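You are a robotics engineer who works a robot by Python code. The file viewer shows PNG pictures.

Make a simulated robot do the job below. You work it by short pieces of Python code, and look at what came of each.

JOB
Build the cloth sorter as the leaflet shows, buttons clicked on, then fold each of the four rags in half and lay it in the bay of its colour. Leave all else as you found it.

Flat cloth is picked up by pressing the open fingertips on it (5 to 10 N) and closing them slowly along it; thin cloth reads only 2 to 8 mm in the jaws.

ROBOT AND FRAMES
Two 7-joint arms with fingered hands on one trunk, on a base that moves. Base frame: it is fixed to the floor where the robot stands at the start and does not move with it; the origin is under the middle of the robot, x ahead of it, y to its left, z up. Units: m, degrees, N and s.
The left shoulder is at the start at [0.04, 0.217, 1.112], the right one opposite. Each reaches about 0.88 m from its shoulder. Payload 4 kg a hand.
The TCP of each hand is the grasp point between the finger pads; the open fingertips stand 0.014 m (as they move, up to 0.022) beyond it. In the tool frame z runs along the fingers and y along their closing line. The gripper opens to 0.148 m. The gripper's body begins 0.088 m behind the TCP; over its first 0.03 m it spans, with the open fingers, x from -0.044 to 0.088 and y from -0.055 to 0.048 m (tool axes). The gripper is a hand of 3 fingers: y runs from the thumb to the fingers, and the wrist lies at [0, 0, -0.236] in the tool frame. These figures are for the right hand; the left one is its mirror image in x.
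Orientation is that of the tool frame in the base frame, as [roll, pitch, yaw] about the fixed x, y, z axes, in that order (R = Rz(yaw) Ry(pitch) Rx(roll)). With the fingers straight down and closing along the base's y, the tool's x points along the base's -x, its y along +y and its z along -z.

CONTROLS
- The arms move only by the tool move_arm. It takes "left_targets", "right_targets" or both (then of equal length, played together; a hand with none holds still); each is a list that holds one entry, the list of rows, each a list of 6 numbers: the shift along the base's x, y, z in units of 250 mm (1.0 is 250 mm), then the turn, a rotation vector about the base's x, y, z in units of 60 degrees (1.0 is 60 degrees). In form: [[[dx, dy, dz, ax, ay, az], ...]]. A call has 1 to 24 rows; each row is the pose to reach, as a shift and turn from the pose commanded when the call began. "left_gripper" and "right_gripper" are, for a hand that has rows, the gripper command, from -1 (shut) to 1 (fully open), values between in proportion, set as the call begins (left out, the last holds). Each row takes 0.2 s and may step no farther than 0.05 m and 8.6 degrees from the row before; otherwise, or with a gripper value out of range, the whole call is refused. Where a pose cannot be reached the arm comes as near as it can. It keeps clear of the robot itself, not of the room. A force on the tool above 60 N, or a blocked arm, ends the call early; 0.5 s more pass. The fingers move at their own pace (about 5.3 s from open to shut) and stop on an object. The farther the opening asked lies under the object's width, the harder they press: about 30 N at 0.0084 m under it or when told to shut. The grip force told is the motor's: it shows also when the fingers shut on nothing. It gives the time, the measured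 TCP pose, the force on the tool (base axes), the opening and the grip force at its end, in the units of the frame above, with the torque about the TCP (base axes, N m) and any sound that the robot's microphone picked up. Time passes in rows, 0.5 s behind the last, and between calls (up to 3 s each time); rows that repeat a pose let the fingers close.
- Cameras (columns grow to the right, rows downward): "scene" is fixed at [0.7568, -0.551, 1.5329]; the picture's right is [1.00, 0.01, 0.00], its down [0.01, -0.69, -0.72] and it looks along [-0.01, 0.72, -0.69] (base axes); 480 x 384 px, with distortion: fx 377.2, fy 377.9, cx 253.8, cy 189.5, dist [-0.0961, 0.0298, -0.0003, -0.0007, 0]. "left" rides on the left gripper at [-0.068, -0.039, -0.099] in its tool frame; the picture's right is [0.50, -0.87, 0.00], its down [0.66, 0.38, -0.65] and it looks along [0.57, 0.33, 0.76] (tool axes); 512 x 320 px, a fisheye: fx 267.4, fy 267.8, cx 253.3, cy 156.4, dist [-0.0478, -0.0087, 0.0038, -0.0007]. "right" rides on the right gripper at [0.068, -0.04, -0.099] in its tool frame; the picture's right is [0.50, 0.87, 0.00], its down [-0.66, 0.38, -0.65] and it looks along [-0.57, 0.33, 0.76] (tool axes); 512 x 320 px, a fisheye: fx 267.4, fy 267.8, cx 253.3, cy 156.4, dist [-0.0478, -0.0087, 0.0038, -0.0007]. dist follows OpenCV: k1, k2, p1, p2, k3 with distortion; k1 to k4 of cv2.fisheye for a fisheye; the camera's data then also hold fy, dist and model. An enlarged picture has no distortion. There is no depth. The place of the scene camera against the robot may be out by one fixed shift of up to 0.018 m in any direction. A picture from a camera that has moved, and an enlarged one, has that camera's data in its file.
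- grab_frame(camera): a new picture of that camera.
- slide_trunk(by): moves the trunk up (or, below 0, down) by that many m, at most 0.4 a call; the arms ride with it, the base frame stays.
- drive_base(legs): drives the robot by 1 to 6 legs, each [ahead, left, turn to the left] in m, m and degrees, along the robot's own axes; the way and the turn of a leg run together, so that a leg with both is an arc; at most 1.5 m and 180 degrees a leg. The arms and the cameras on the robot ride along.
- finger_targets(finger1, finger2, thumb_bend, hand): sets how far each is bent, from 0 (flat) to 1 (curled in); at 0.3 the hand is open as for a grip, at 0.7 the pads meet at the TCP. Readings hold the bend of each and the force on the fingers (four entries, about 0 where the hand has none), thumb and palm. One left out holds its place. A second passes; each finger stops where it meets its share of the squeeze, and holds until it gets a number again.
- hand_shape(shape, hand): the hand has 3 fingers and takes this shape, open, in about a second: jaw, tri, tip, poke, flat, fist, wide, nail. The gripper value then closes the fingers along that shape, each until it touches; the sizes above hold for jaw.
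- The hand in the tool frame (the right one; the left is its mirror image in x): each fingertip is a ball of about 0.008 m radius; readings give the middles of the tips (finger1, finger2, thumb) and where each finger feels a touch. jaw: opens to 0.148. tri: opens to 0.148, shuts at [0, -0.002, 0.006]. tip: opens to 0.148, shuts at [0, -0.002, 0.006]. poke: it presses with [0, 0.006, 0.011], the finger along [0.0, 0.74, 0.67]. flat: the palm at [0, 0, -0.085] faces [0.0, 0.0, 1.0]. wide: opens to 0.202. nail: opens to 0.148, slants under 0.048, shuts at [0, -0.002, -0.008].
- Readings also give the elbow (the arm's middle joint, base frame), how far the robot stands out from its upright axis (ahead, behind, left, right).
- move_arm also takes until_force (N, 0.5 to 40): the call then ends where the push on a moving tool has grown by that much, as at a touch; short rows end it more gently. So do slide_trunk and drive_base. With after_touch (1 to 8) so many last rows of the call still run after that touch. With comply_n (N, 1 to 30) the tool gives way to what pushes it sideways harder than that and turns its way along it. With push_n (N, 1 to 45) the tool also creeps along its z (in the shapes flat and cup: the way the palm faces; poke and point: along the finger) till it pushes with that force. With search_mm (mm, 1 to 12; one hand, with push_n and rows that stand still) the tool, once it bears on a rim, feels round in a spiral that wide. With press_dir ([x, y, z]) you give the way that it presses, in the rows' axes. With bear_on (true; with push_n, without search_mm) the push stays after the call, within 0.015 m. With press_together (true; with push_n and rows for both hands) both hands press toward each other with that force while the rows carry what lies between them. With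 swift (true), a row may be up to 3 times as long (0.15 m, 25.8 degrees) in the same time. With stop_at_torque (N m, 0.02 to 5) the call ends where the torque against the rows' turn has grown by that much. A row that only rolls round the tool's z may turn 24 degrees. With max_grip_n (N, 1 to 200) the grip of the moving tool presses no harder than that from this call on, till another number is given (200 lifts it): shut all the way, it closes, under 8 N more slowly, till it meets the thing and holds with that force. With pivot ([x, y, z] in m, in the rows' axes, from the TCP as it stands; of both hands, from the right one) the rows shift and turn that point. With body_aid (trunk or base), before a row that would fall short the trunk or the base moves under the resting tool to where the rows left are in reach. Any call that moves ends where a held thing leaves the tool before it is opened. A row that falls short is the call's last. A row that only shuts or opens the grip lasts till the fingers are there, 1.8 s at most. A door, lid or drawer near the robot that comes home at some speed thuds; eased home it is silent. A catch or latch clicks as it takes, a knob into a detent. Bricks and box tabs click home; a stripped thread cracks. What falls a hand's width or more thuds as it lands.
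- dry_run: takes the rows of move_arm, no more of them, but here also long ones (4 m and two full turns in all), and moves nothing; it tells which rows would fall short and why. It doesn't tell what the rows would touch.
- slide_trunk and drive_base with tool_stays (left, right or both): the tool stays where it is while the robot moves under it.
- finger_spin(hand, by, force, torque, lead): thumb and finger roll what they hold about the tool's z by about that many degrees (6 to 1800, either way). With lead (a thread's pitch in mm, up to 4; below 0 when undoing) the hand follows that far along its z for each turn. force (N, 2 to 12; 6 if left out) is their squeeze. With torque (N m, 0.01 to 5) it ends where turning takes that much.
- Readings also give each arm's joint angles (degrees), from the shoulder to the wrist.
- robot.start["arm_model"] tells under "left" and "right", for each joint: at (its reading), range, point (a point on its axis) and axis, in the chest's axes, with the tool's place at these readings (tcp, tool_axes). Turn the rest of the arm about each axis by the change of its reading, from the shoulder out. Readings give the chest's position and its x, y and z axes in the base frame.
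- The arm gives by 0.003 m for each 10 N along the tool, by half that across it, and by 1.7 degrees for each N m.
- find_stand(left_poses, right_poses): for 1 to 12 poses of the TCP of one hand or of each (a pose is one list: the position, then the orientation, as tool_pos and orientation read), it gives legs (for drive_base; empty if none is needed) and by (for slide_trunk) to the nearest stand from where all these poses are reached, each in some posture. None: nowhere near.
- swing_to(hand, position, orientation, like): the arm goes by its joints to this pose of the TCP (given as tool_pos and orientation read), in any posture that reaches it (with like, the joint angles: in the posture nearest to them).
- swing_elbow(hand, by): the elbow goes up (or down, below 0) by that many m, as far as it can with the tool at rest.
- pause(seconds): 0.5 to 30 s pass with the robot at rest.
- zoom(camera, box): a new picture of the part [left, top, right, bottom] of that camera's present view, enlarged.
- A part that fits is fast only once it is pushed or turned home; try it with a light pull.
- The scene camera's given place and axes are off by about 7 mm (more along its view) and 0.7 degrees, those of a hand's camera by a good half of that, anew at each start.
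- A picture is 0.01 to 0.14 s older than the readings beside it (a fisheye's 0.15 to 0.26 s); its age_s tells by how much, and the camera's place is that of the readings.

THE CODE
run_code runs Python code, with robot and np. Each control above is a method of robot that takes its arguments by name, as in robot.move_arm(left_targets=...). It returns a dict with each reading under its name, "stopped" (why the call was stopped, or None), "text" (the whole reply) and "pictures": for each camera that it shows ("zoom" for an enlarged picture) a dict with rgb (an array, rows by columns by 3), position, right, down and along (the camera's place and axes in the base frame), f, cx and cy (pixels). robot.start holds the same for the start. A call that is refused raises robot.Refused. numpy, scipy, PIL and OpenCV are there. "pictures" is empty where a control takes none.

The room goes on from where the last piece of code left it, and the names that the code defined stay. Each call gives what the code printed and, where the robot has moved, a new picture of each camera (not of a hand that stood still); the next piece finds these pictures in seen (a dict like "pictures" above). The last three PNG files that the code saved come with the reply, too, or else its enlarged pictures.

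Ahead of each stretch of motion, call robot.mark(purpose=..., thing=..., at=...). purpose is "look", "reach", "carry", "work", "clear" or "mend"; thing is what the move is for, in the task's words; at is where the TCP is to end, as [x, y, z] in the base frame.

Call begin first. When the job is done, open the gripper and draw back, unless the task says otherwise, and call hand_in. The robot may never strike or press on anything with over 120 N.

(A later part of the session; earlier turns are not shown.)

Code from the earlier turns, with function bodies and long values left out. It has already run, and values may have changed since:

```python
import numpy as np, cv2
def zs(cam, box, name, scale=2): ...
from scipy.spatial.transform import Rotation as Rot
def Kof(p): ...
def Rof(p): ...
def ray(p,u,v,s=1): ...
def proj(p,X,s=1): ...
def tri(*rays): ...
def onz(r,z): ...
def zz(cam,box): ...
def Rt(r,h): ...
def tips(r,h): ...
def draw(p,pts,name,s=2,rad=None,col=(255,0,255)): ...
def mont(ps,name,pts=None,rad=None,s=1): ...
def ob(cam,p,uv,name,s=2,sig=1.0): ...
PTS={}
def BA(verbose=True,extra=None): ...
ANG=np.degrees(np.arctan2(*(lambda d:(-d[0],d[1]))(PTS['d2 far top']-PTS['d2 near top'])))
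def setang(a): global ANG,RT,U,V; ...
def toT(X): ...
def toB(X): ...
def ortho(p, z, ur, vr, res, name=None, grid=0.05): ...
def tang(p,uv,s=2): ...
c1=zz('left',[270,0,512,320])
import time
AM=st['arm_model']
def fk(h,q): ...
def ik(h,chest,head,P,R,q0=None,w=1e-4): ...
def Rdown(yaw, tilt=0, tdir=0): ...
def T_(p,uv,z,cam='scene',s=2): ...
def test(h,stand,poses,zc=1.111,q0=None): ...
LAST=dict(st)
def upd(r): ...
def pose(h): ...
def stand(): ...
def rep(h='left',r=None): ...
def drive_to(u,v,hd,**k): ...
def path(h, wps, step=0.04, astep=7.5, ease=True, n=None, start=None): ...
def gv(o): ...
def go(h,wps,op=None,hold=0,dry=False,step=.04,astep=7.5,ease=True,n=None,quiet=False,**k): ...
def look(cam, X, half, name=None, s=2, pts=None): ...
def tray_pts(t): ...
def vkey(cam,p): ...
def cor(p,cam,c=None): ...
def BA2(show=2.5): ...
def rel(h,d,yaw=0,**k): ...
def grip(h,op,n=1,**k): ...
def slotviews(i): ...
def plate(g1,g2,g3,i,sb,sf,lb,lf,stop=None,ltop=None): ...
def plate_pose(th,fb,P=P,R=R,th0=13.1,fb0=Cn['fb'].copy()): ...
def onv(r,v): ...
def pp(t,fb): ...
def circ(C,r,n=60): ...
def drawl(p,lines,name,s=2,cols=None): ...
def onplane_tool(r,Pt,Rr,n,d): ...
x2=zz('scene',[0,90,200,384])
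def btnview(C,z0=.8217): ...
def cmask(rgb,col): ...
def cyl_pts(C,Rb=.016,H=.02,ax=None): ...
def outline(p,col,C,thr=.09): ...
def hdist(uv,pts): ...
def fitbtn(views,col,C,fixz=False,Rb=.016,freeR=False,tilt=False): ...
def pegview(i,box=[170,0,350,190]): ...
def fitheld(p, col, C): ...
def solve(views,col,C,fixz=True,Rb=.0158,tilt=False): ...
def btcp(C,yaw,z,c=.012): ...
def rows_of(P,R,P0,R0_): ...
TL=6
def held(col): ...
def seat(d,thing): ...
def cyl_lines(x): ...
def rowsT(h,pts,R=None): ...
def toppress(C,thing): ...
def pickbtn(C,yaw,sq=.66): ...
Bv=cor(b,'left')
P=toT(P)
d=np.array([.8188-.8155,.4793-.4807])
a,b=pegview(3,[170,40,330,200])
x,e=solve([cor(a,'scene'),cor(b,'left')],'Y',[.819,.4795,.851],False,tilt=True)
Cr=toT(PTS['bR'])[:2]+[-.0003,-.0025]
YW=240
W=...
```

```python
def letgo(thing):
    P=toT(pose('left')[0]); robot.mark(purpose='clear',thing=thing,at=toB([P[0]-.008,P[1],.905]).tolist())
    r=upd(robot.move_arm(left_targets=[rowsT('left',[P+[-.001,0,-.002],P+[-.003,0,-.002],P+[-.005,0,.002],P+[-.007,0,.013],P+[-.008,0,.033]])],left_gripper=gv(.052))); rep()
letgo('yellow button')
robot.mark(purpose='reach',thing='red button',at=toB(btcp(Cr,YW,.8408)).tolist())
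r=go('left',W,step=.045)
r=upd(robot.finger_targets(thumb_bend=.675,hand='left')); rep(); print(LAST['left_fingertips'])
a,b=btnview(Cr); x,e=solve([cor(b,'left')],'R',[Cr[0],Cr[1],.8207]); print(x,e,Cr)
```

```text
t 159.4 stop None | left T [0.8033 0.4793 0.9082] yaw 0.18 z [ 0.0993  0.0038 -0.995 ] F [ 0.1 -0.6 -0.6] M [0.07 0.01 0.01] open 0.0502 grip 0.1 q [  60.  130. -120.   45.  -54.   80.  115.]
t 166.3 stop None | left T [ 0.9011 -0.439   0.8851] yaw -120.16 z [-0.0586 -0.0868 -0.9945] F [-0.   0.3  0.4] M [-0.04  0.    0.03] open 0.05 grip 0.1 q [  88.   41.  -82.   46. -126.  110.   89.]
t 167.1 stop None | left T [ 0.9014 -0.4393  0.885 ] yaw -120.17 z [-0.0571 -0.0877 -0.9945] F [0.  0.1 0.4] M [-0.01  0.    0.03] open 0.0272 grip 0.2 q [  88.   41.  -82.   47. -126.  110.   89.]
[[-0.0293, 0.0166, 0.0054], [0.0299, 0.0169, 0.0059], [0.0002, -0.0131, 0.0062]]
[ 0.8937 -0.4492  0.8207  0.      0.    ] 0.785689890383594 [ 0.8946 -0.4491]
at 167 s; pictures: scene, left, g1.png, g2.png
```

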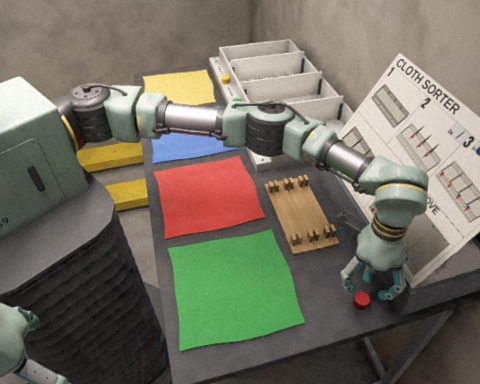

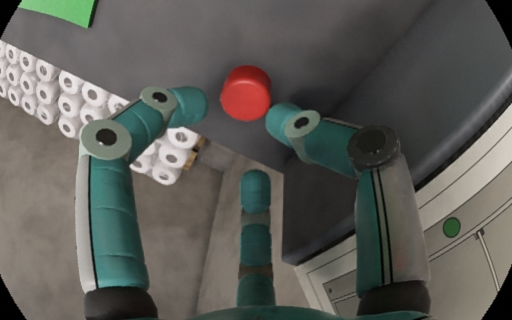

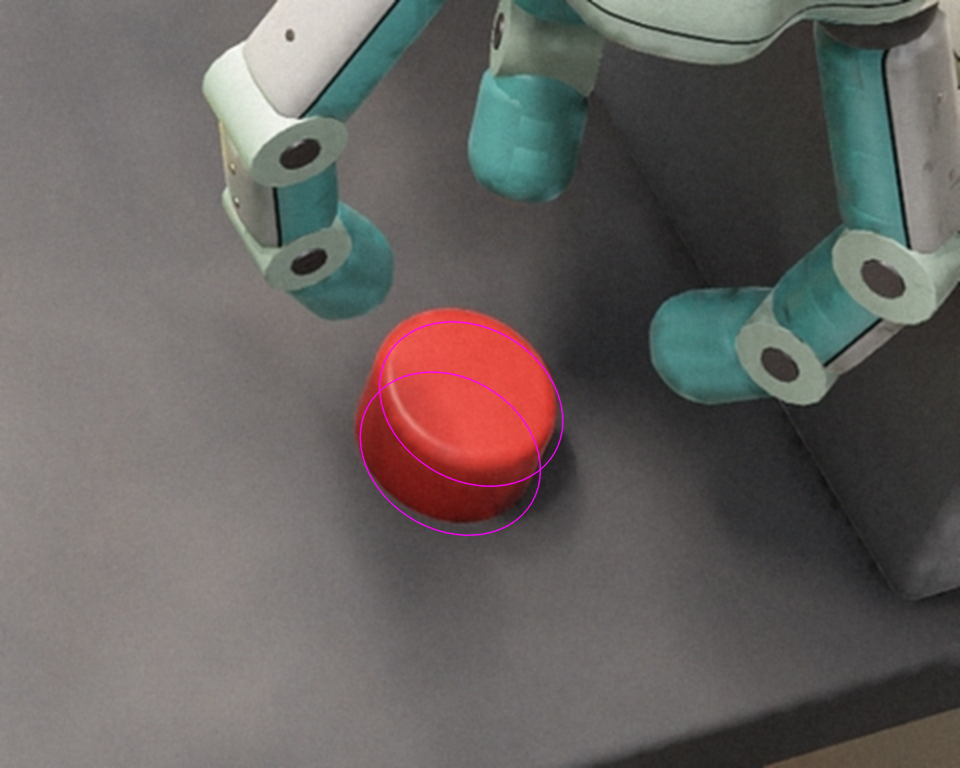

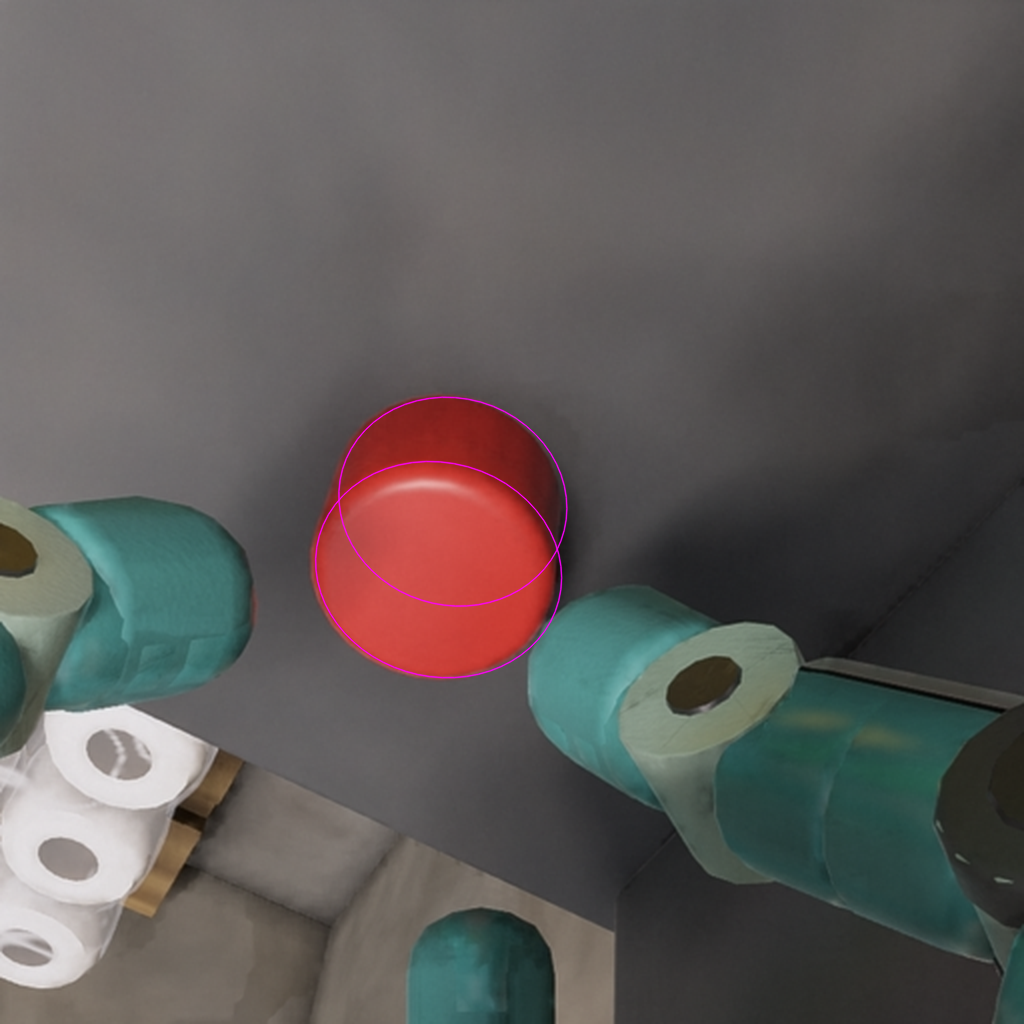

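```python
Cr=x[:2].copy(); pickbtn(Cr,YW,.65)
x3=zz('scene',[0,120,170,300]); draw(x3,[],'g1.png')
def local(X,sd):
    t=toT(X)-[sd[0],sd[1],0]; return Rot.from_euler('z',-sd[2],degrees=True).apply(t)
sA=[0.2201,0.1505,-59.3]; s0=[toT([.0018,.006,0])[0],toT([.0018,.006,0])[1],-16.6]
for h in (.88,.90,.92,.94):
    print(h,[local(onz(ray(cor(x2,'scene'),*uv,2),h),sA)[:2].round(3) for uv in ((170,222),(300,150),(318,118),(300,85))],[local(onz(ray(cor(c1,'left'),*uv,2),h),s0)[:2].round(3) for uv in ((770,470),(900,420),(985,412))])
```

```text
t 168.8 stop None | left T [ 0.8997 -0.4385  0.8405] yaw -120.07 z [-0.0569 -0.0878 -0.9945] F [ 0.2 -0.2  0.6] M [0.04 0.01 0.03] open 0.0272 grip 0.1 q [  83.   41.  -80.   47. -126.  105.   92.]
t 170.1 stop None | left T [ 0.8995 -0.4382  0.842 ] yaw -120.07 z [-0.0578 -0.0893 -0.9943] F [ 0.1 -1.1  3.2] M [0.02 0.08 0.03] open 0.0167 grip 9.1 q [  83.   41.  -80.   47. -126.  105.   92.]
   > left_touch: [[-0.0146, 0.0103, 0.0086], [0.0156, 0.009, 0.0083], [0.0006, -0.008, 0.0083]]
[0.61, 0.61, 0.67] [[-0.021, 0.0103, 0.0097], [0.0207, 0.0105, 0.009], [-0.0001, -0.0138, 0.0071]] [7.6, 7.9, 0.1, 0.1, 2.3, 0.1]
0.88 [array([0.088, 0.003]), array([0.079, 0.16 ]), array([0.041, 0.207]), array([-0.035,  0.228])] [array([ 0.108, -0.061]), array([ 0.114, -0.197]), array([ 0.075, -0.285])]
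0.9 [array([ 0.115, -0.002]), array([0.106, 0.15 ]), array([0.068, 0.196]), array([-0.005,  0.216])] [array([ 0.131, -0.046]), array([ 0.137, -0.173]), array([ 0.1  , -0.255])]
0.92 [array([ 0.141, -0.007]), array([0.132, 0.14 ]), array([0.096, 0.184]), array([0.025, 0.205])] [array([ 0.154, -0.031]), array([ 0.159, -0.149]), array([ 0.125, -0.225])]
0.94 [array([ 0.167, -0.012]), array([0.159, 0.131]), array([0.124, 0.173]), array([0.055, 0.193])] [array([ 0.177, -0.015]), array([ 0.182, -0.124]), array([ 0.15 , -0.195])]
at 170 s; pictures: scene, left, g1.png
```

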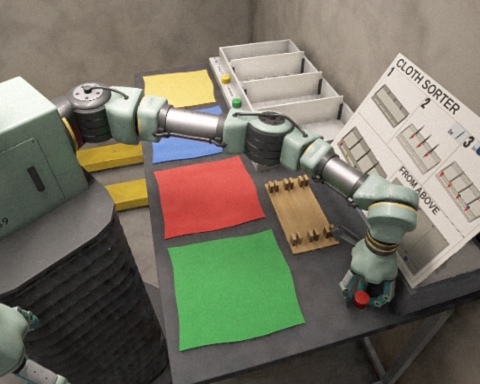

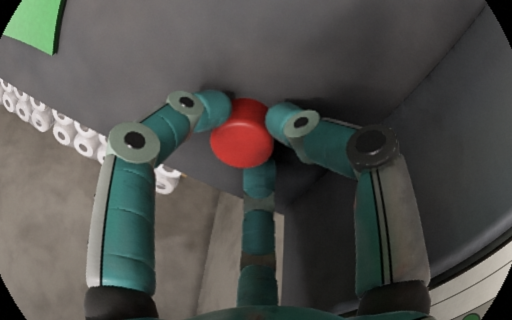

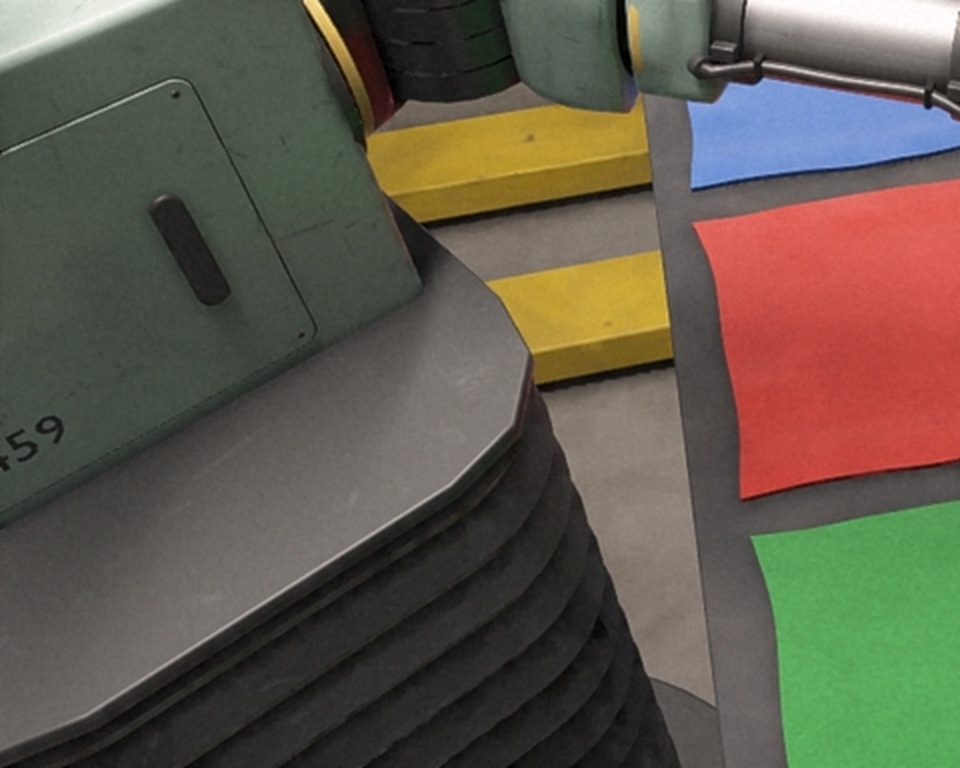

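```python
from scipy.optimize import minimize
def rod(a,t):
    K=np.array([[0,-a[2],a[1]],[a[2],0,-a[0]],[-a[1],a[0],0]]); return np.eye(3)+np.sin(t)*K+(1-np.cos(t))*K@K
AX={h:[np.array(a)/np.linalg.norm(a) for a in AM[h]['axis']] for h in AM}
def fk(h,q):
    m=AM[h]; R=np.eye(3); t=np.zeros(3); pts=[]
    for i in range(7):
        p=np.array(m['point'][i]); pts.append(R@p+t)
        Ri=rod(AX[h][i],np.radians(q[i]-m['at'][i])); t=R@(p-Ri@p)+t; R=R@Ri
    return R@np.array(m['tcp'])+t, R@np.array(m['tool_axes']).T, np.array(pts)
for e in (2,15,30,45,60):
    q=np.array(AM['left']['at']); q[3]=e; p=fk('left',q)[2]; print(e,np.linalg.norm(p[5]-p[1]).round(4),end='; ')
def Rz(a): return rod([0,0,1.],np.radians(a))
def RTab(yaw,tilt,tdir): return RT.T@Rdown(yaw,tilt,tdir)
def hand_spheres(h,P,R,r=.014):
    sx=1 if h=='right' else -1; S=[]
    for ang in (30,150,270):
        e=np.array([np.cos(np.radians(ang)),np.sin(np.radians(ang)),0]); k=[(r,.006),(r+.014,-.012),(.043+r*.42,-.043),(.04,-.088)]
        for i in range(3):
            for t in (0,.5): S.append(np.r_[e*(k[i][0]*(1-t)+k[i+1][0]*t)+[0,0,k[i][1]*(1-t)+k[i+1][1]*t],.009 if i==0 else .0125])
        S.append(np.r_[e*.03+[0,0,-.11],.025])
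    S+=[[sx*.076,-.044,-.108,.021],[sx*.055,-.032,-.118,.012],[0,0,-.14,.04],[0,0,-.18,.042],[0,0,-.236,.052]]
    S=np.array(S,float); return np.c_[P+S[:,:3]@R.T,S[:,3]]
DV=[.183,.3506,.5183]
BOX=[((.8425,.008,.82),(.8495,.693,.89)),((1.139,.008,.82),(1.146,.693,.89)),((.8425,.008,.82),(1.146,.015,.89)),((.8425,.686,.82),(1.146,.693,.89)),((.798,.008,.82),(.8425,.693,.85)),((.957,-.5,.82),(1.3,-.06,.91))]+[((.851,v-.003,.82),(1.138,v+.003,.913)) for v in DV]+[((.803,v-.016,.85),(.835,v+.016,.872)) for v in (.144,.312,.479,.647)]
BL=np.array([b[0] for b in BOX]); BH=np.array([b[1] for b in BOX])
def env_clear(S):
    d=np.maximum(BL[None]-S[:,None,:3],S[:,None,:3]-BH[None]); o=np.linalg.norm(np.maximum(d,0),axis=2)+np.minimum(d.max(2),0)
    return (o-S[:,3:4]).min()
def shoulder(h,sd,zc): return np.array([sd[0],sd[1],zc])+Rz(sd[2])@[.04,.217 if h=='left' else -.217,0]
def fore_spheres(h,Sh,Wr):
    d=np.linalg.norm(Wr-Sh); n=(Wr-Sh)/d; a,b=.366,.279; dd=min(d,.644); x=(a*a-b*b+dd*dd)/(2*dd); y=np.sqrt(max(a*a-x*x,0))
    side=np.cross([0,0,1],n)*(1 if h=='left' else -1); side/=np.linalg.norm(side); E=Sh+n*x+(side*.95+np.array([0,0,.3]))*y
    return np.array([np.r_[Wr+(E-Wr)*t,.052] for t in (.2,.4,.6,.8,1)]),d
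def ubase(hd):
    t=np.radians(abs(hd)); return .493-.03-(.155*np.cos(t)+.12*np.sin(t)+.05)
def evalcfg(sd,zc,keys,ori):
    out=[]
    for PL,PR in keys:
        S={}; ds=[]
        for h,P in (('left',PL),('right',PR)):
            R=RTab(*ori[h]); s=hand_spheres(h,np.array(P),R); f,d=fore_spheres(h,shoulder(h,sd,zc),s[-1,:3]); S[h]=np.r_[s,f]; ds.append(d)
        m=(np.linalg.norm(S['left'][:,None,:3]-S['right'][None,:,:3],axis=2)-S['left'][:,None,3]-S['right'][None,:,3]).min()
        out.append([ds[0],ds[1],m,env_clear(S['left']),env_clear(S['right'])])
    return np.array(out)
BAY={1:(.015,.180),2:(.186,.3476),3:(.3536,.5153),4:(.5213,.686)}
def laykeys(bay,sgn,far,un=.912,uf=1.077):
    a,b=BAY[bay]; v0=a if sgn>0 else b; K=[]
    for dv,z in ((.02,.95),(.06,.915),(.108,.878)):
        F=[uf,v0+sgn*dv,z]; N=[un,v0+sgn*dv,z]; K.append((F,N) if far=='left' else (N,F))
    return K
def optim(bay,sgn,far,yaws):
    K=laykeys(bay,sgn,far); s=1 if far=='left' else -1
    def un(x):
        sd=[ubase(x[1]),x[0],x[1]]; return sd,x[2],{'left':(yaws[0],x[3],x[4]),'right':(yaws[1],x[5],x[6])}
    def cost(x):
        sd,zc,ori=un(x); o=evalcfg(sd,zc,K,ori); pen=lambda v:np.sum(np.maximum(v,0)**2)
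        return 1e5*(pen(o[:,:2]-.615)+pen(.035-o[:,2])+2*pen(.012-o[:,3:])+10*pen(x[0]-.445))+(x[3]**2+x[5]**2)/1000+((zc-1.111)*8)**2
    best=None
    for hd in (-15,-30):
        x0=np.array([min(np.mean(BAY[bay])+.05*s,.44),hd*s,1.1,42 if s>0 else 28,-18,28 if s>0 else 42,18]); sc=np.array([.05,8,.04,8,10,8,10])
        r=minimize(lambda y:cost(x0+y*sc),np.zeros(7),method='Nelder-Mead',options=dict(maxfev=500,initial_simplex=np.r_[np.zeros((1,7)),np.eye(7)]))
        if best is None or r.fun<best[0]: best=(r.fun,x0+r.x*sc)
    sd,zc,ori=un(best[1]); o=evalcfg(sd,zc,K,ori)
    print('bay',bay,'sgn',sgn,'far',far,yaws,'cost %.1f'%best[0],'stand',np.round(sd,3),'zc %.3f'%zc,'L',np.round(ori['left'][1:]),'R',np.round(ori['right'][1:]),'reach',o[:,:2].max(0).round(3),'clear',o[:,2:].min(0).round(3))
    return sd,zc,ori
t0=time.time(); print()
for sgn in (1,-1): optim(1,sgn,'left',(90,90)); optim(2,sgn,'left',(90,90))
print(time.time()-t0)
```

```text
2 0.6441; 15 0.6455; 30 0.6371; 45 0.6181; 60 0.5886; 
bay 1 sgn 1 far left (90, 90) cost 24.7 stand [ 0.242 -0.025 -8.423] zc 1.095 L [ 42. -19.] R [48. 61.] reach [0.622 0.618] clear [0.032 0.008 0.005]
bay 2 sgn 1 far left (90, 90) cost 67.6 stand [  0.237   0.18  -11.585] zc 1.102 L [ 41. -22.] R [38. 42.] reach [0.625 0.621] clear [0.031 0.007 0.001]
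bay 1 sgn -1 far left (90, 90) cost 47.2 stand [ 0.24   0.081 -9.891] zc 1.066 L [ 51. -36.] R [31. 29.] reach [0.622 0.618] clear [ 0.032  0.007 -0.   ]
bay 2 sgn -1 far left (90, 90) cost 80.5 stand [ 0.246  0.193 -6.207] zc 1.064 L [ 50. -29.] R [46. 66.] reach [0.616 0.615] clear [ 0.035  0.011 -0.007]
8.19674015045166
at 170 s; pictures: none, as the robot has not moved
```

```python
def ubase(hd):
    t=np.radians(abs(hd)); return .493-.02-(.152*np.cos(t)+.117*np.sin(t)+.05)
def laykeys(bay,sgn,far,un=.912,uf=1.052,ze=.885):
    a,b=BAY[bay]; v0=a if sgn>0 else b; K=[]
    for dv,z in ((.025,.95),(.065,.92),(.104,ze)):
        F=[uf,v0+sgn*dv,z]; N=[un,v0+sgn*dv,z]; K.append((F,N) if far=='left' else (N,F))
    return K
def optim(bay,sgn,far,yaws,**kw):
    K=laykeys(bay,sgn,far,**kw); s=1 if far=='left' else -1
    def un(x):
        sd=[ubase(x[1]),x[0],x[1]]; return sd,x[2],{'left':(yaws[0]+x[7],x[3],x[4]),'right':(yaws[1]+x[8],x[5],x[6])}
    def cost(x):
        sd,zc,ori=un(x); o=evalcfg(sd,zc,K,ori); pen=lambda v:np.sum(np.maximum(v,0)**2)
        return 1e5*(pen(o[:,:2]-.62)+pen(.03-o[:,2])+2*pen(.012-o[:,3:])+10*pen(x[0]-.445))+(x[3]**2+x[5]**2)/1000+((zc-1.111)*8)**2+(x[7]**2+x[8]**2)/300
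    best=None
    for hd in (-8,-22):
        x0=np.array([min(np.mean(BAY[bay])+.0*s,.44),hd*s,1.1,36 if s>0 else 26,-25,26 if s>0 else 36,25,0,0]); sc=np.array([.05,8,.04,8,10,8,10,10,10])
        r=minimize(lambda y:cost(x0+y*sc),np.zeros(9),method='BFGS',options=dict(maxiter=60,eps=1e-3))
        if best is None or r.fun<best[0]: best=(r.fun,x0+r.x*sc)
    sd,zc,ori=un(best[1]); o=evalcfg(sd,zc,K,ori)
    print('bay',bay,'sgn',sgn,'far',far,'cost %.1f'%best[0],'stand',np.round(sd,3),'zc %.3f'%zc,'L',np.round(ori['left']),'R',np.round(ori['right']),'reach',o[:,:2].max(0).round(3),'clear',o[:,2:].min(0).round(3))
    return sd,zc,ori
t0=time.time()
for sgn in (1,-1):
    for yaws in ((90,90),(90,270),(270,90),(270,270)): optim(2,sgn,'left',yaws)
print(time.time()-t0)
```

```text
bay 2 sgn 1 far left cost 2.7 stand [  0.246   0.204 -15.189] zc 1.117 L [ 95.  32. -33.] R [79. 34. 33.] reach [0.62 0.62] clear [0.03  0.012 0.012]
bay 2 sgn 1 far left cost 6.4 stand [  0.237   0.263 -23.502] zc 1.130 L [ 94.  30. -35.] R [304.  38.  19.] reach [0.62 0.62] clear [0.03  0.012 0.011]
bay 2 sgn 1 far left cost 16.1 stand [  0.236   0.213 -24.771] zc 1.110 L [262.  27.  12.] R [61. 46. 15.] reach [0.622 0.622] clear [0.029 0.01  0.007]
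bay 2 sgn 1 far left cost 115.2 stand [  0.234   0.301 -27.784] zc 1.100 L [264.  43. -63.] R [304.  40.  17.] reach [0.621 0.621] clear [ 0.043 -0.011  0.01 ]
bay 2 sgn -1 far left cost 6.2 stand [  0.246   0.33  -14.96 ] zc 1.096 L [ 90.  43. -43.] R [ 60.  34. -21.] reach [0.62 0.62] clear [0.03  0.017 0.011]
bay 2 sgn -1 far left cost 20.6 stand [  0.235   0.376 -26.779] zc 1.099 L [ 94.  38. -49.] R [290.  36.  16.] reach [0.621 0.62 ] clear [0.03  0.02  0.003]
bay 2 sgn -1 far left cost 9.6 stand [  0.237   0.324 -23.022] zc 1.104 L [275.  34. -41.] R [ 58.  41. -11.] reach [0.621 0.621] clear [0.029 0.011 0.008]
bay 2 sgn -1 far left cost 16.9 stand [  0.235   0.349 -26.396] zc 1.133 L [270.  34. -43.] R [293.  37.   5.] reach [0.621 0.622] clear [0.028 0.011 0.004]
31.676671028137207
at 170 s; pictures: none, as the robot has not moved
```

```python
for bay,sgn,far,yaws in ((1,1,'left',(90,90)),(1,-1,'left',(90,90)),(4,1,'left',(90,90)),(4,-1,'left',(90,90)),(4,1,'right',(270,270)),(4,-1,'right',(270,270)),(4,1,'right',(90,90))): optim(bay,sgn,far,yaws)
optim(1,1,'left',(90,90),un=.908,uf=1.063)
def legs_to(sds):
    x,y,h0=LAST['robot x, y, heading']; legs=[]; cl=[]
    for u,v,hd in sds:
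        B=toB([u,v,0]); th=np.radians(hd+ANG-h0); d=Rz(-h0)[:2,:2]@[B[0]-x,B[1]-y]
        Mf=lambda t:np.array([[np.sin(t),-(1-np.cos(t))],[1-np.cos(t),np.sin(t)]])/t if abs(t)>1e-5 else np.eye(2)
        d=np.linalg.solve(Mf(th),d); legs.append([float(d[0]),float(d[1]),float(np.degrees(th))])
        for s in np.linspace(0,1,21):
            p=toT(np.r_[[x,y]+Rz(h0)[:2,:2]@Mf(th*s)@d*s,0]); t=np.radians(abs(h0+np.degrees(th)*s-ANG))
            cl.append([.493-p[0]-(.152*np.cos(t)+.117*np.sin(t)+.05),.75-p[1]-.28,p[1]+.575-.28])
        x,y,h0=B[0],B[1],hd+ANG
    print('min clearance table, jack, pallet',np.min(cl,0).round(3)); return legs
print(legs_to([(.20,.05,-15),(.243,.06,-15)]))
```

```text
bay 1 sgn 1 far left cost 2.3 stand [  0.248   0.017 -13.06 ] zc 1.121 L [ 90.  32. -31.] R [84. 35. 41.] reach [0.62 0.62] clear [0.03  0.012 0.012]
bay 1 sgn -1 far left cost 2.7 stand [  0.253   0.107 -10.04 ] zc 1.102 L [ 86.  45. -46.] R [85. 23. 18.] reach [0.62 0.62] clear [0.03  0.014 0.012]
bay 4 sgn 1 far left cost 2.5 stand [ 0.261  0.445 -5.048] zc 1.105 L [ 86.  35. -34.] R [86. 33. 41.] reach [0.62 0.62] clear [0.03  0.012 0.012]
bay 4 sgn -1 far left cost 15.0 stand [0.27  0.445 0.299] zc 1.127 L [ 94.  47. -33.] R [56. 37.  6.] reach [0.607 0.621] clear [0.03  0.026 0.006]
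bay 4 sgn 1 far right cost 5.3 stand [ 0.237  0.445 23.435] zc 1.099 L [296.  30.   4.] R [267.  46.  41.] reach [0.62 0.62] clear [0.03  0.012 0.016]
bay 4 sgn -1 far right cost 5.2 stand [ 0.233  0.445 29.629] zc 1.123 L [293.  39. -26.] R [266.  42.  29.] reach [0.62  0.621] clear [0.03  0.012 0.012]
bay 4 sgn 1 far right cost 9.7 stand [ 0.232  0.445 32.757] zc 1.103 L [59. 40. -3.] R [89. 35. 41.] reach [0.621 0.621] clear [0.029 0.008 0.011]
bay 1 sgn 1 far left cost 2.4 stand [ 0.255  0.002 -8.986] zc 1.117 L [ 89.  36. -27.] R [85. 31. 48.] reach [0.62 0.62] clear [0.03  0.012 0.012]
min clearance table, jack, pallet [0.023 0.41  0.189]
[[-0.11519036468746917, 0.11344788669778995, 44.1], [0.03894662007940471, 0.02078847720229905, 0.0]]
at 170 s; pictures: none, as the robot has not moved
```

```python
pk=toT(PTS['peg4'])
robot.mark(purpose='carry',thing='red button',at=toB([pk[0]-.007,pk[1],.871]).tolist())
W=[(btcp(Cr,240,.875),Rdown(240,TL,240)),([.86,-.39,.935],Rdown(250,TL,250)),([.79,-.22,.96],Rdown(280,TL,280))]
r=go('left',W,step=.045)
legs=legs_to([(.202,.055,-12),(.248,.062,-12)])
r=upd(robot.drive_base(legs=legs)); print(stand(),r['stopped']); rep(); rep('right')
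Wc=[([.79,.55,.955],Rdown(345,TL,345)),([pk[0]-.007,pk[1],.938],Rdown(360,TL,0))]
go('left',Wc+[([pk[0]-.007,pk[1],.868],None)],dry=True)
```

```text
t 172.4 stop None | left T [ 0.7902 -0.2198  0.9586] yaw -80.05 z [ 0.0267 -0.1014 -0.9945] F [ 0.3 -0.6 -0.5] M [0.07 0.05 0.01] open 0.0169 grip 8.6 q [  87.   81.  -70.  117. -128.  124.  153.]
   > left_touch: [[-0.0167, 0.0093, 0.0091], [0.0162, 0.0083, 0.0098], [-0.0008, -0.0081, 0.0081]]
min clearance table, jack, pallet [0.021 0.408 0.189]
[  0.247    0.0562 -11.8   ] None
t 176.4 stop None | left T [0.715  0.3983 0.9588] yaw -32.75 z [ 0.0912 -0.0482 -0.9947] F [ 0.   0.  -0.3] M [ 0.01 -0.01  0.02] open 0.0169 grip 8.9 q [  87.   81.  -70.  117. -128.  124.  152.]
   > left_touch: [[-0.0162, 0.0102, 0.0094], [0.0164, 0.0102, 0.0096], [0.0002, -0.0079, 0.0075]]
t 176.4 stop None | right T [ 0.6503 -0.1498  1.0691] yaw 77.90 z [-0.0034  0.0007 -1.    ] F [-0.3  0.6  0.1] M [-0.1  -0.08  0.  ] open 0.148 grip 0.2 q [ 110.   30.  -82.  104. -114.  130.  121.]
   > left_touch: [[-0.0162, 0.0102, 0.0094], [0.0164, 0.0102, 0.0096], [0.0002, -0.0079, 0.0075]]
11 rows: every row is in reach
left fingertips at the last pose, as now bent (base frame): [[0.609, 0.835, 0.86], [0.597, 0.875, 0.86], [0.58, 0.848, 0.859]]
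at 176 s; pictures: scene, right, left
```

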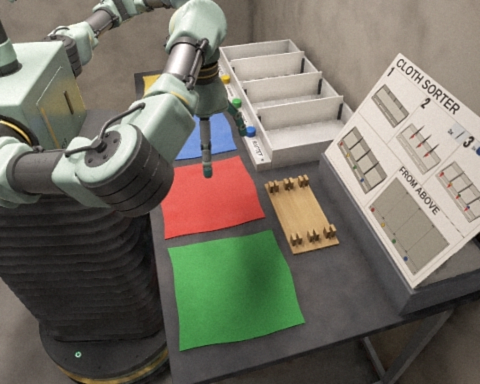

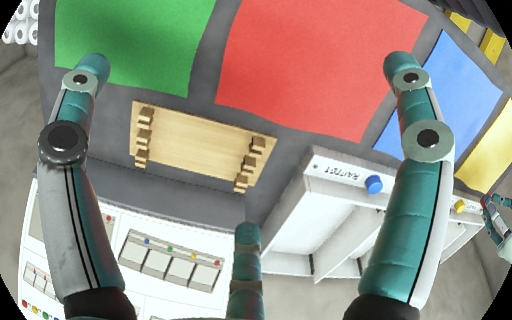

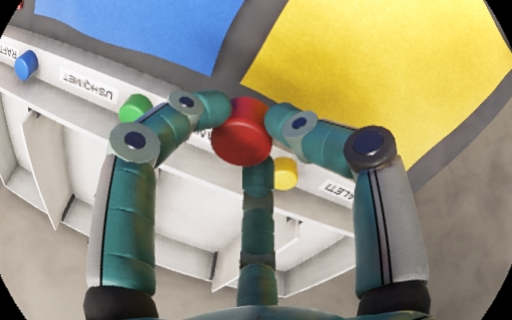

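```python
r=go('left',Wc,step=.04,hold=2)
a,b=pegview(4)
P,R=pose('left'); C0=toT(P+R@[0,.009,.007])-[0,0,.0152]; print('expected',C0)
print('hand',solve([cor(b,'left')],'R',C0))
```

```text
t 178.8 stop None | left T [0.811  0.6473 0.9373] yaw -0.00 z [ 0.108  -0.     -0.9942] F [ 0.1 -0.6 -0.3] M [ 0.09 -0.01  0.03] open 0.0169 grip 9.0 q [  87.   76.  -71.   58. -139.  119.  131.]
   > left_touch: [[-0.0163, 0.0106, 0.0085], [0.0156, 0.0096, 0.0088], [-0.0004, -0.0091, 0.0085]]
expected [0.8207 0.6473 0.9161]
hand (array([0.819 , 0.6474, 0.9161, 0.    , 0.    ]), np.float64(0.8211845465680323))
at 179 s; pictures: scene, left, g1.png, g2.png
```

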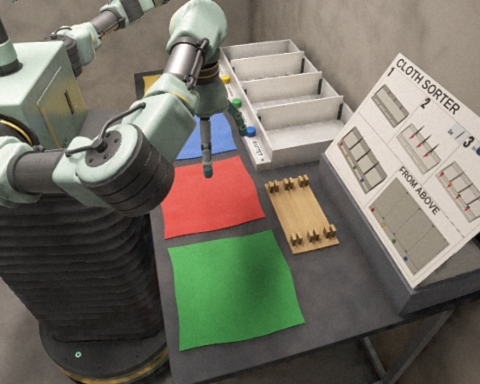

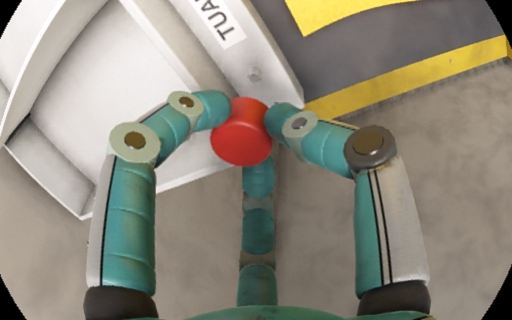

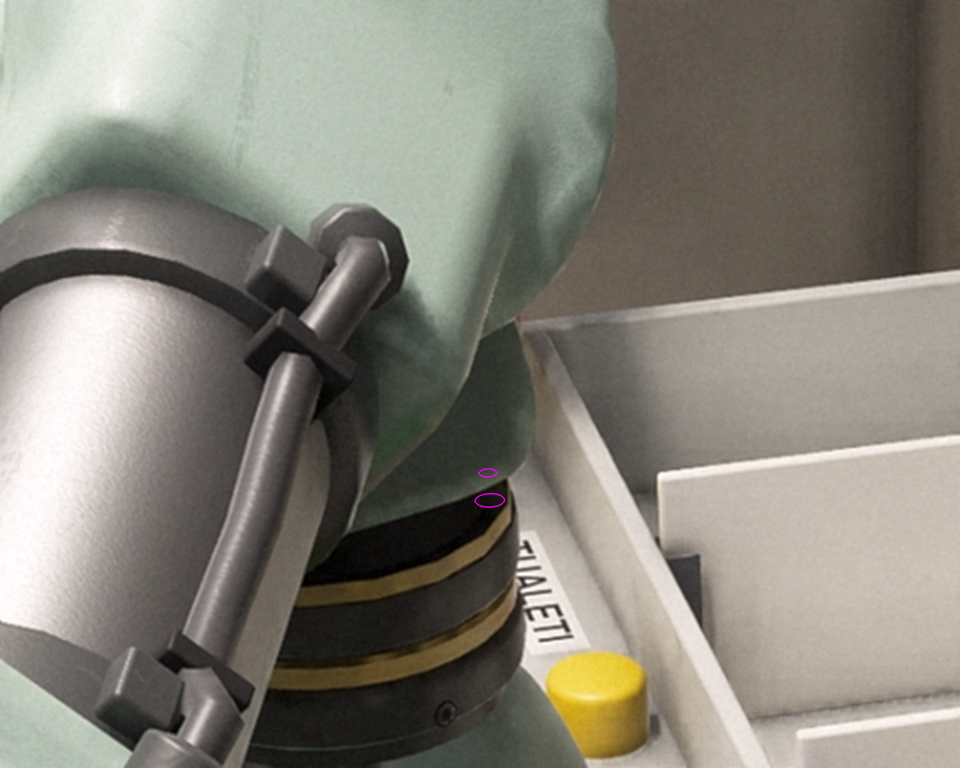

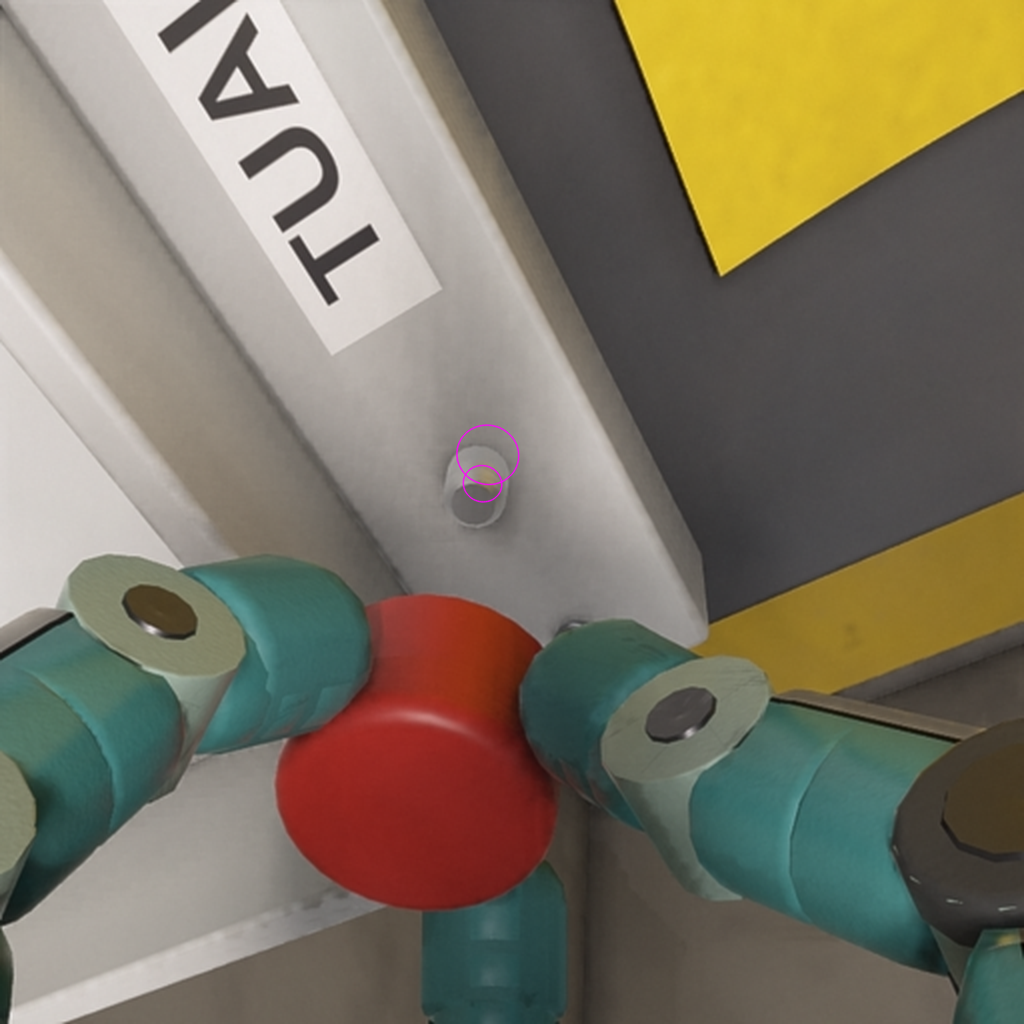

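```python
Bv=cor(b,'left'); pt=toT(onz(ray(Bv,474,506,2),.8615)); pb=toT(onz(ray(Bv,479,476,2),.8497)); lab=[onz(ray(Bv,442,288,2),.8497),onz(ray(Bv,333,354,2),.8497)]; print(pt,pb,toT(lab))
pg=(pt+pb)[:2]/2+[-.0004,0]
P,R=pose('left'); P=toT(P); d=pg-[.8190,.6474]
r=go('left',[([P[0]+d[0],P[1]+d[1],.905],None),([P[0]+d[0],P[1]+d[1],.8865],None)],step=.015,hold=1)
b=zz('left',[170,20,330,200]); Bv=cor(b,'left'); draw(Bv,lab,'g2.png')
P,R=pose('left'); C0=toT(P+R@[0,.009,.007])-[0,0,.0152]; print('hand',solve([Bv],'R',C0),pg)
```

```text
[0.8201 0.6488 0.8615] [0.8207 0.6494 0.8497] [[0.8109 0.6216 0.8497]
 [0.8307 0.6217 0.8497]]
t 180.4 stop None | left T [0.812  0.6485 0.887 ] yaw 0.10 z [ 0.1045  0.0002 -0.9945] F [ 0.2  0.1 -0.3] M [-0.02  0.04  0.02] open 0.0169 grip 8.3 q [  77.   77.  -68.   58. -132.  109.  137.]
   > left_touch: [[-0.0159, 0.0088, 0.0093], [0.0157, 0.0104, 0.0099], [0.0005, -0.0075, 0.0068]]
hand (array([0.8204, 0.6488, 0.8658, 0.    , 0.    ]), np.float64(0.9595245559026964)) [0.82   0.6491]
at 180 s; pictures: scene, left, g2.png
```

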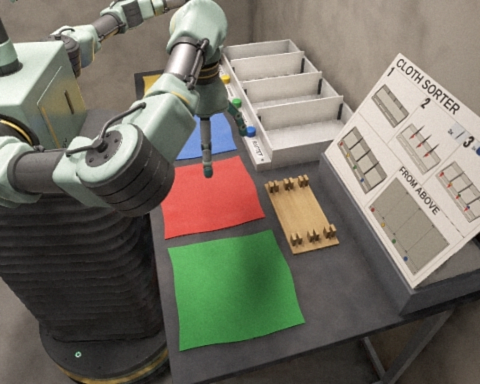

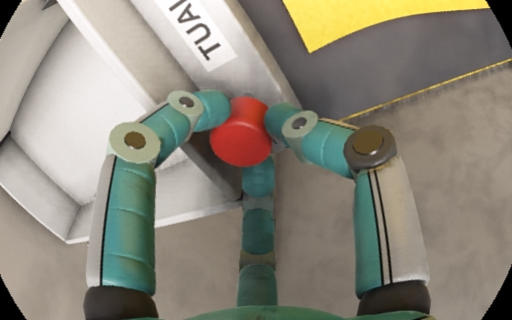

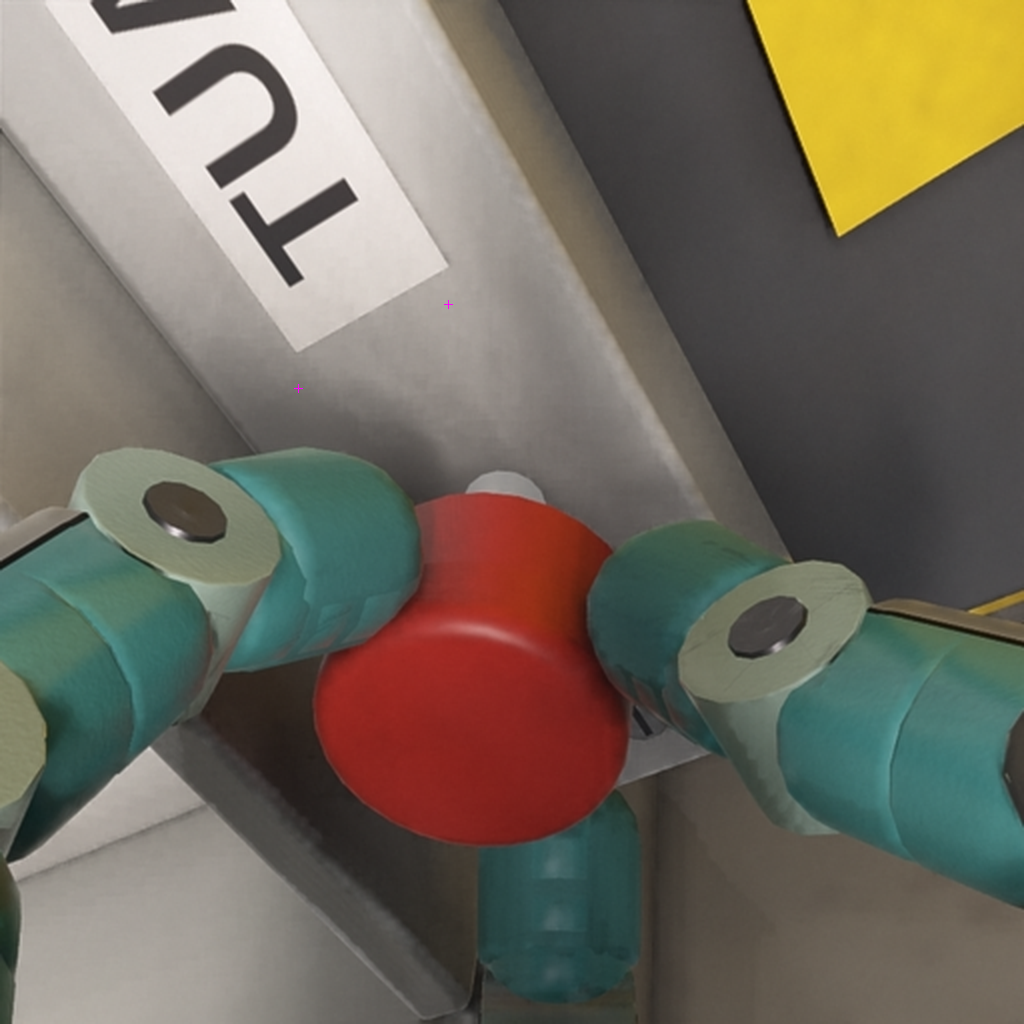

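```python
print(b['age_s'],b['position'])
r=upd(robot.pause(seconds=.5)); rep()
b2_=zz('left',[170,20,330,200]); Bv2=cor(b2_,'left'); draw(Bv2,lab+[PTS['peg4']],'g2.png'); print(b2_['age_s'],b2_['position'])
print(toT(onz(ray(Bv,447,268,2),.8497)),toT(onz(ray(Bv,298,352,2),.8497)),toT(lab),toT(PTS['lab3c']),toT(PTS['lab2c']),toT(PTS['lab1c']))
```

```text
0.258 [0.5639 0.7731 0.981 ]
t 180.9 stop None | left T [0.8119 0.6486 0.8869] yaw -0.00 z [ 0.1045 -0.     -0.9945] F [ 0.3  0.1 -0.1] M [-0.02  0.05  0.01] open 0.0169 grip 9.0 q [  77.   77.  -68.   58. -132.  109.  137.]
   > left_touch: [[-0.0165, 0.0107, 0.0088], [0.0154, 0.0096, 0.0096], [0.0002, -0.0085, 0.0084]]
0.236 [0.5638 0.7731 0.9809]
[0.8089 0.6184 0.8497] [0.8281 0.6184 0.8497] [[0.8109 0.6216 0.8497]
 [0.8307 0.6217 0.8497]] [0.8104 0.4581 0.8473] [0.8093 0.2855 0.85  ] [0.8094 0.1172 0.8501]
at 181 s; pictures: scene, g2.png
```

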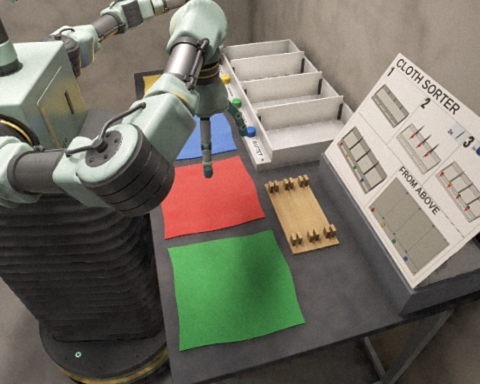

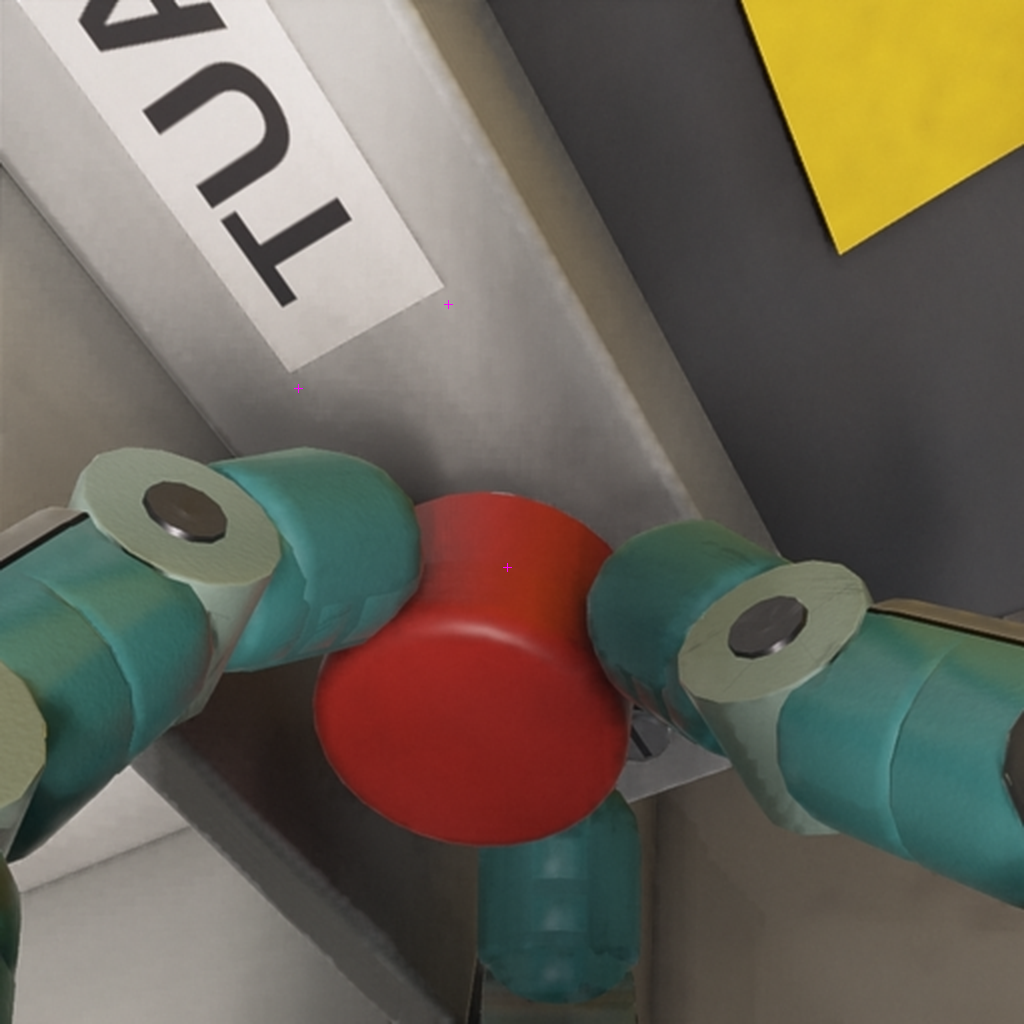

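```python
l2=np.array([toT(onz(ray(Bv2,444,287,2),.8497)),toT(onz(ray(Bv2,291,373,2),.8497))]); dl=(l2-toT(lab)).mean(0)[:2]
tgt=(pt+pb)[:2]/2+dl; d=tgt-[.8204,.6488]; print(l2,dl,tgt,d)
robot.mark(purpose='work',thing='red button onto its peg',at=toB([.8119+d[0],.6486+d[1],.870]).tolist())
P=toT(pose('left')[0])
r=go('left',[(P+[d[0],d[1],-.002],None),(P+[d[0],d[1],-.021],None)],step=.003,ease=False,until_force=9)
print(LAST['left_bend'],LAST['left_fingertips'],LAST['left_finger forces'])
b=zz('left',[170,40,330,200]); Bv=cor(b,'left'); draw(Bv,[],'g2.png')
print(solve([Bv],'R',[tgt[0],tgt[1],.852],True,tilt=True))
```

```text
[[0.8102 0.6198 0.8497]
 [0.8302 0.6199 0.8497]] [-0.0006 -0.0017] [0.8198 0.6474] [-0.0006 -0.0014]
t 183.4 stop stopped in row 8 (left hand): the force on the tool changed by as much as was asked; the commanded pose now lies on the row's line, as far along as the tool got | left T [0.8113 0.6468 0.8717] yaw 0.11 z [ 0.1132 -0.0015 -0.9936] F [-1.  -1.   4.3] M [-0.04 -0.04  0.  ] open 0.0166 grip 10.7 q [  74.   77.  -67.   59. -129.  106.  139.]
   > left_touch: [[-0.0162, 0.0097, 0.0088], [0.0156, 0.0094, 0.0087], [-0.0006, -0.0081, 0.0064]]
   > heard: snap
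   > stopped in row 8 (left hand): the force on the tool changed by as much as was asked; the commanded pose now lies on the row's line, as far along as the tool got
[0.61, 0.61, 0.67] [[-0.0209, 0.0096, 0.009], [0.0207, 0.0105, 0.009], [0.0006, -0.0134, 0.0064]] [8.8, 7.7, 0.1, 0.1, 4.3, 0.1]
(array([ 0.8192,  0.6461,  0.852 ,  0.0202, -0.0366]), np.float64(0.6734838421822775))
at 183 s; pictures: scene, left, g2.png
```

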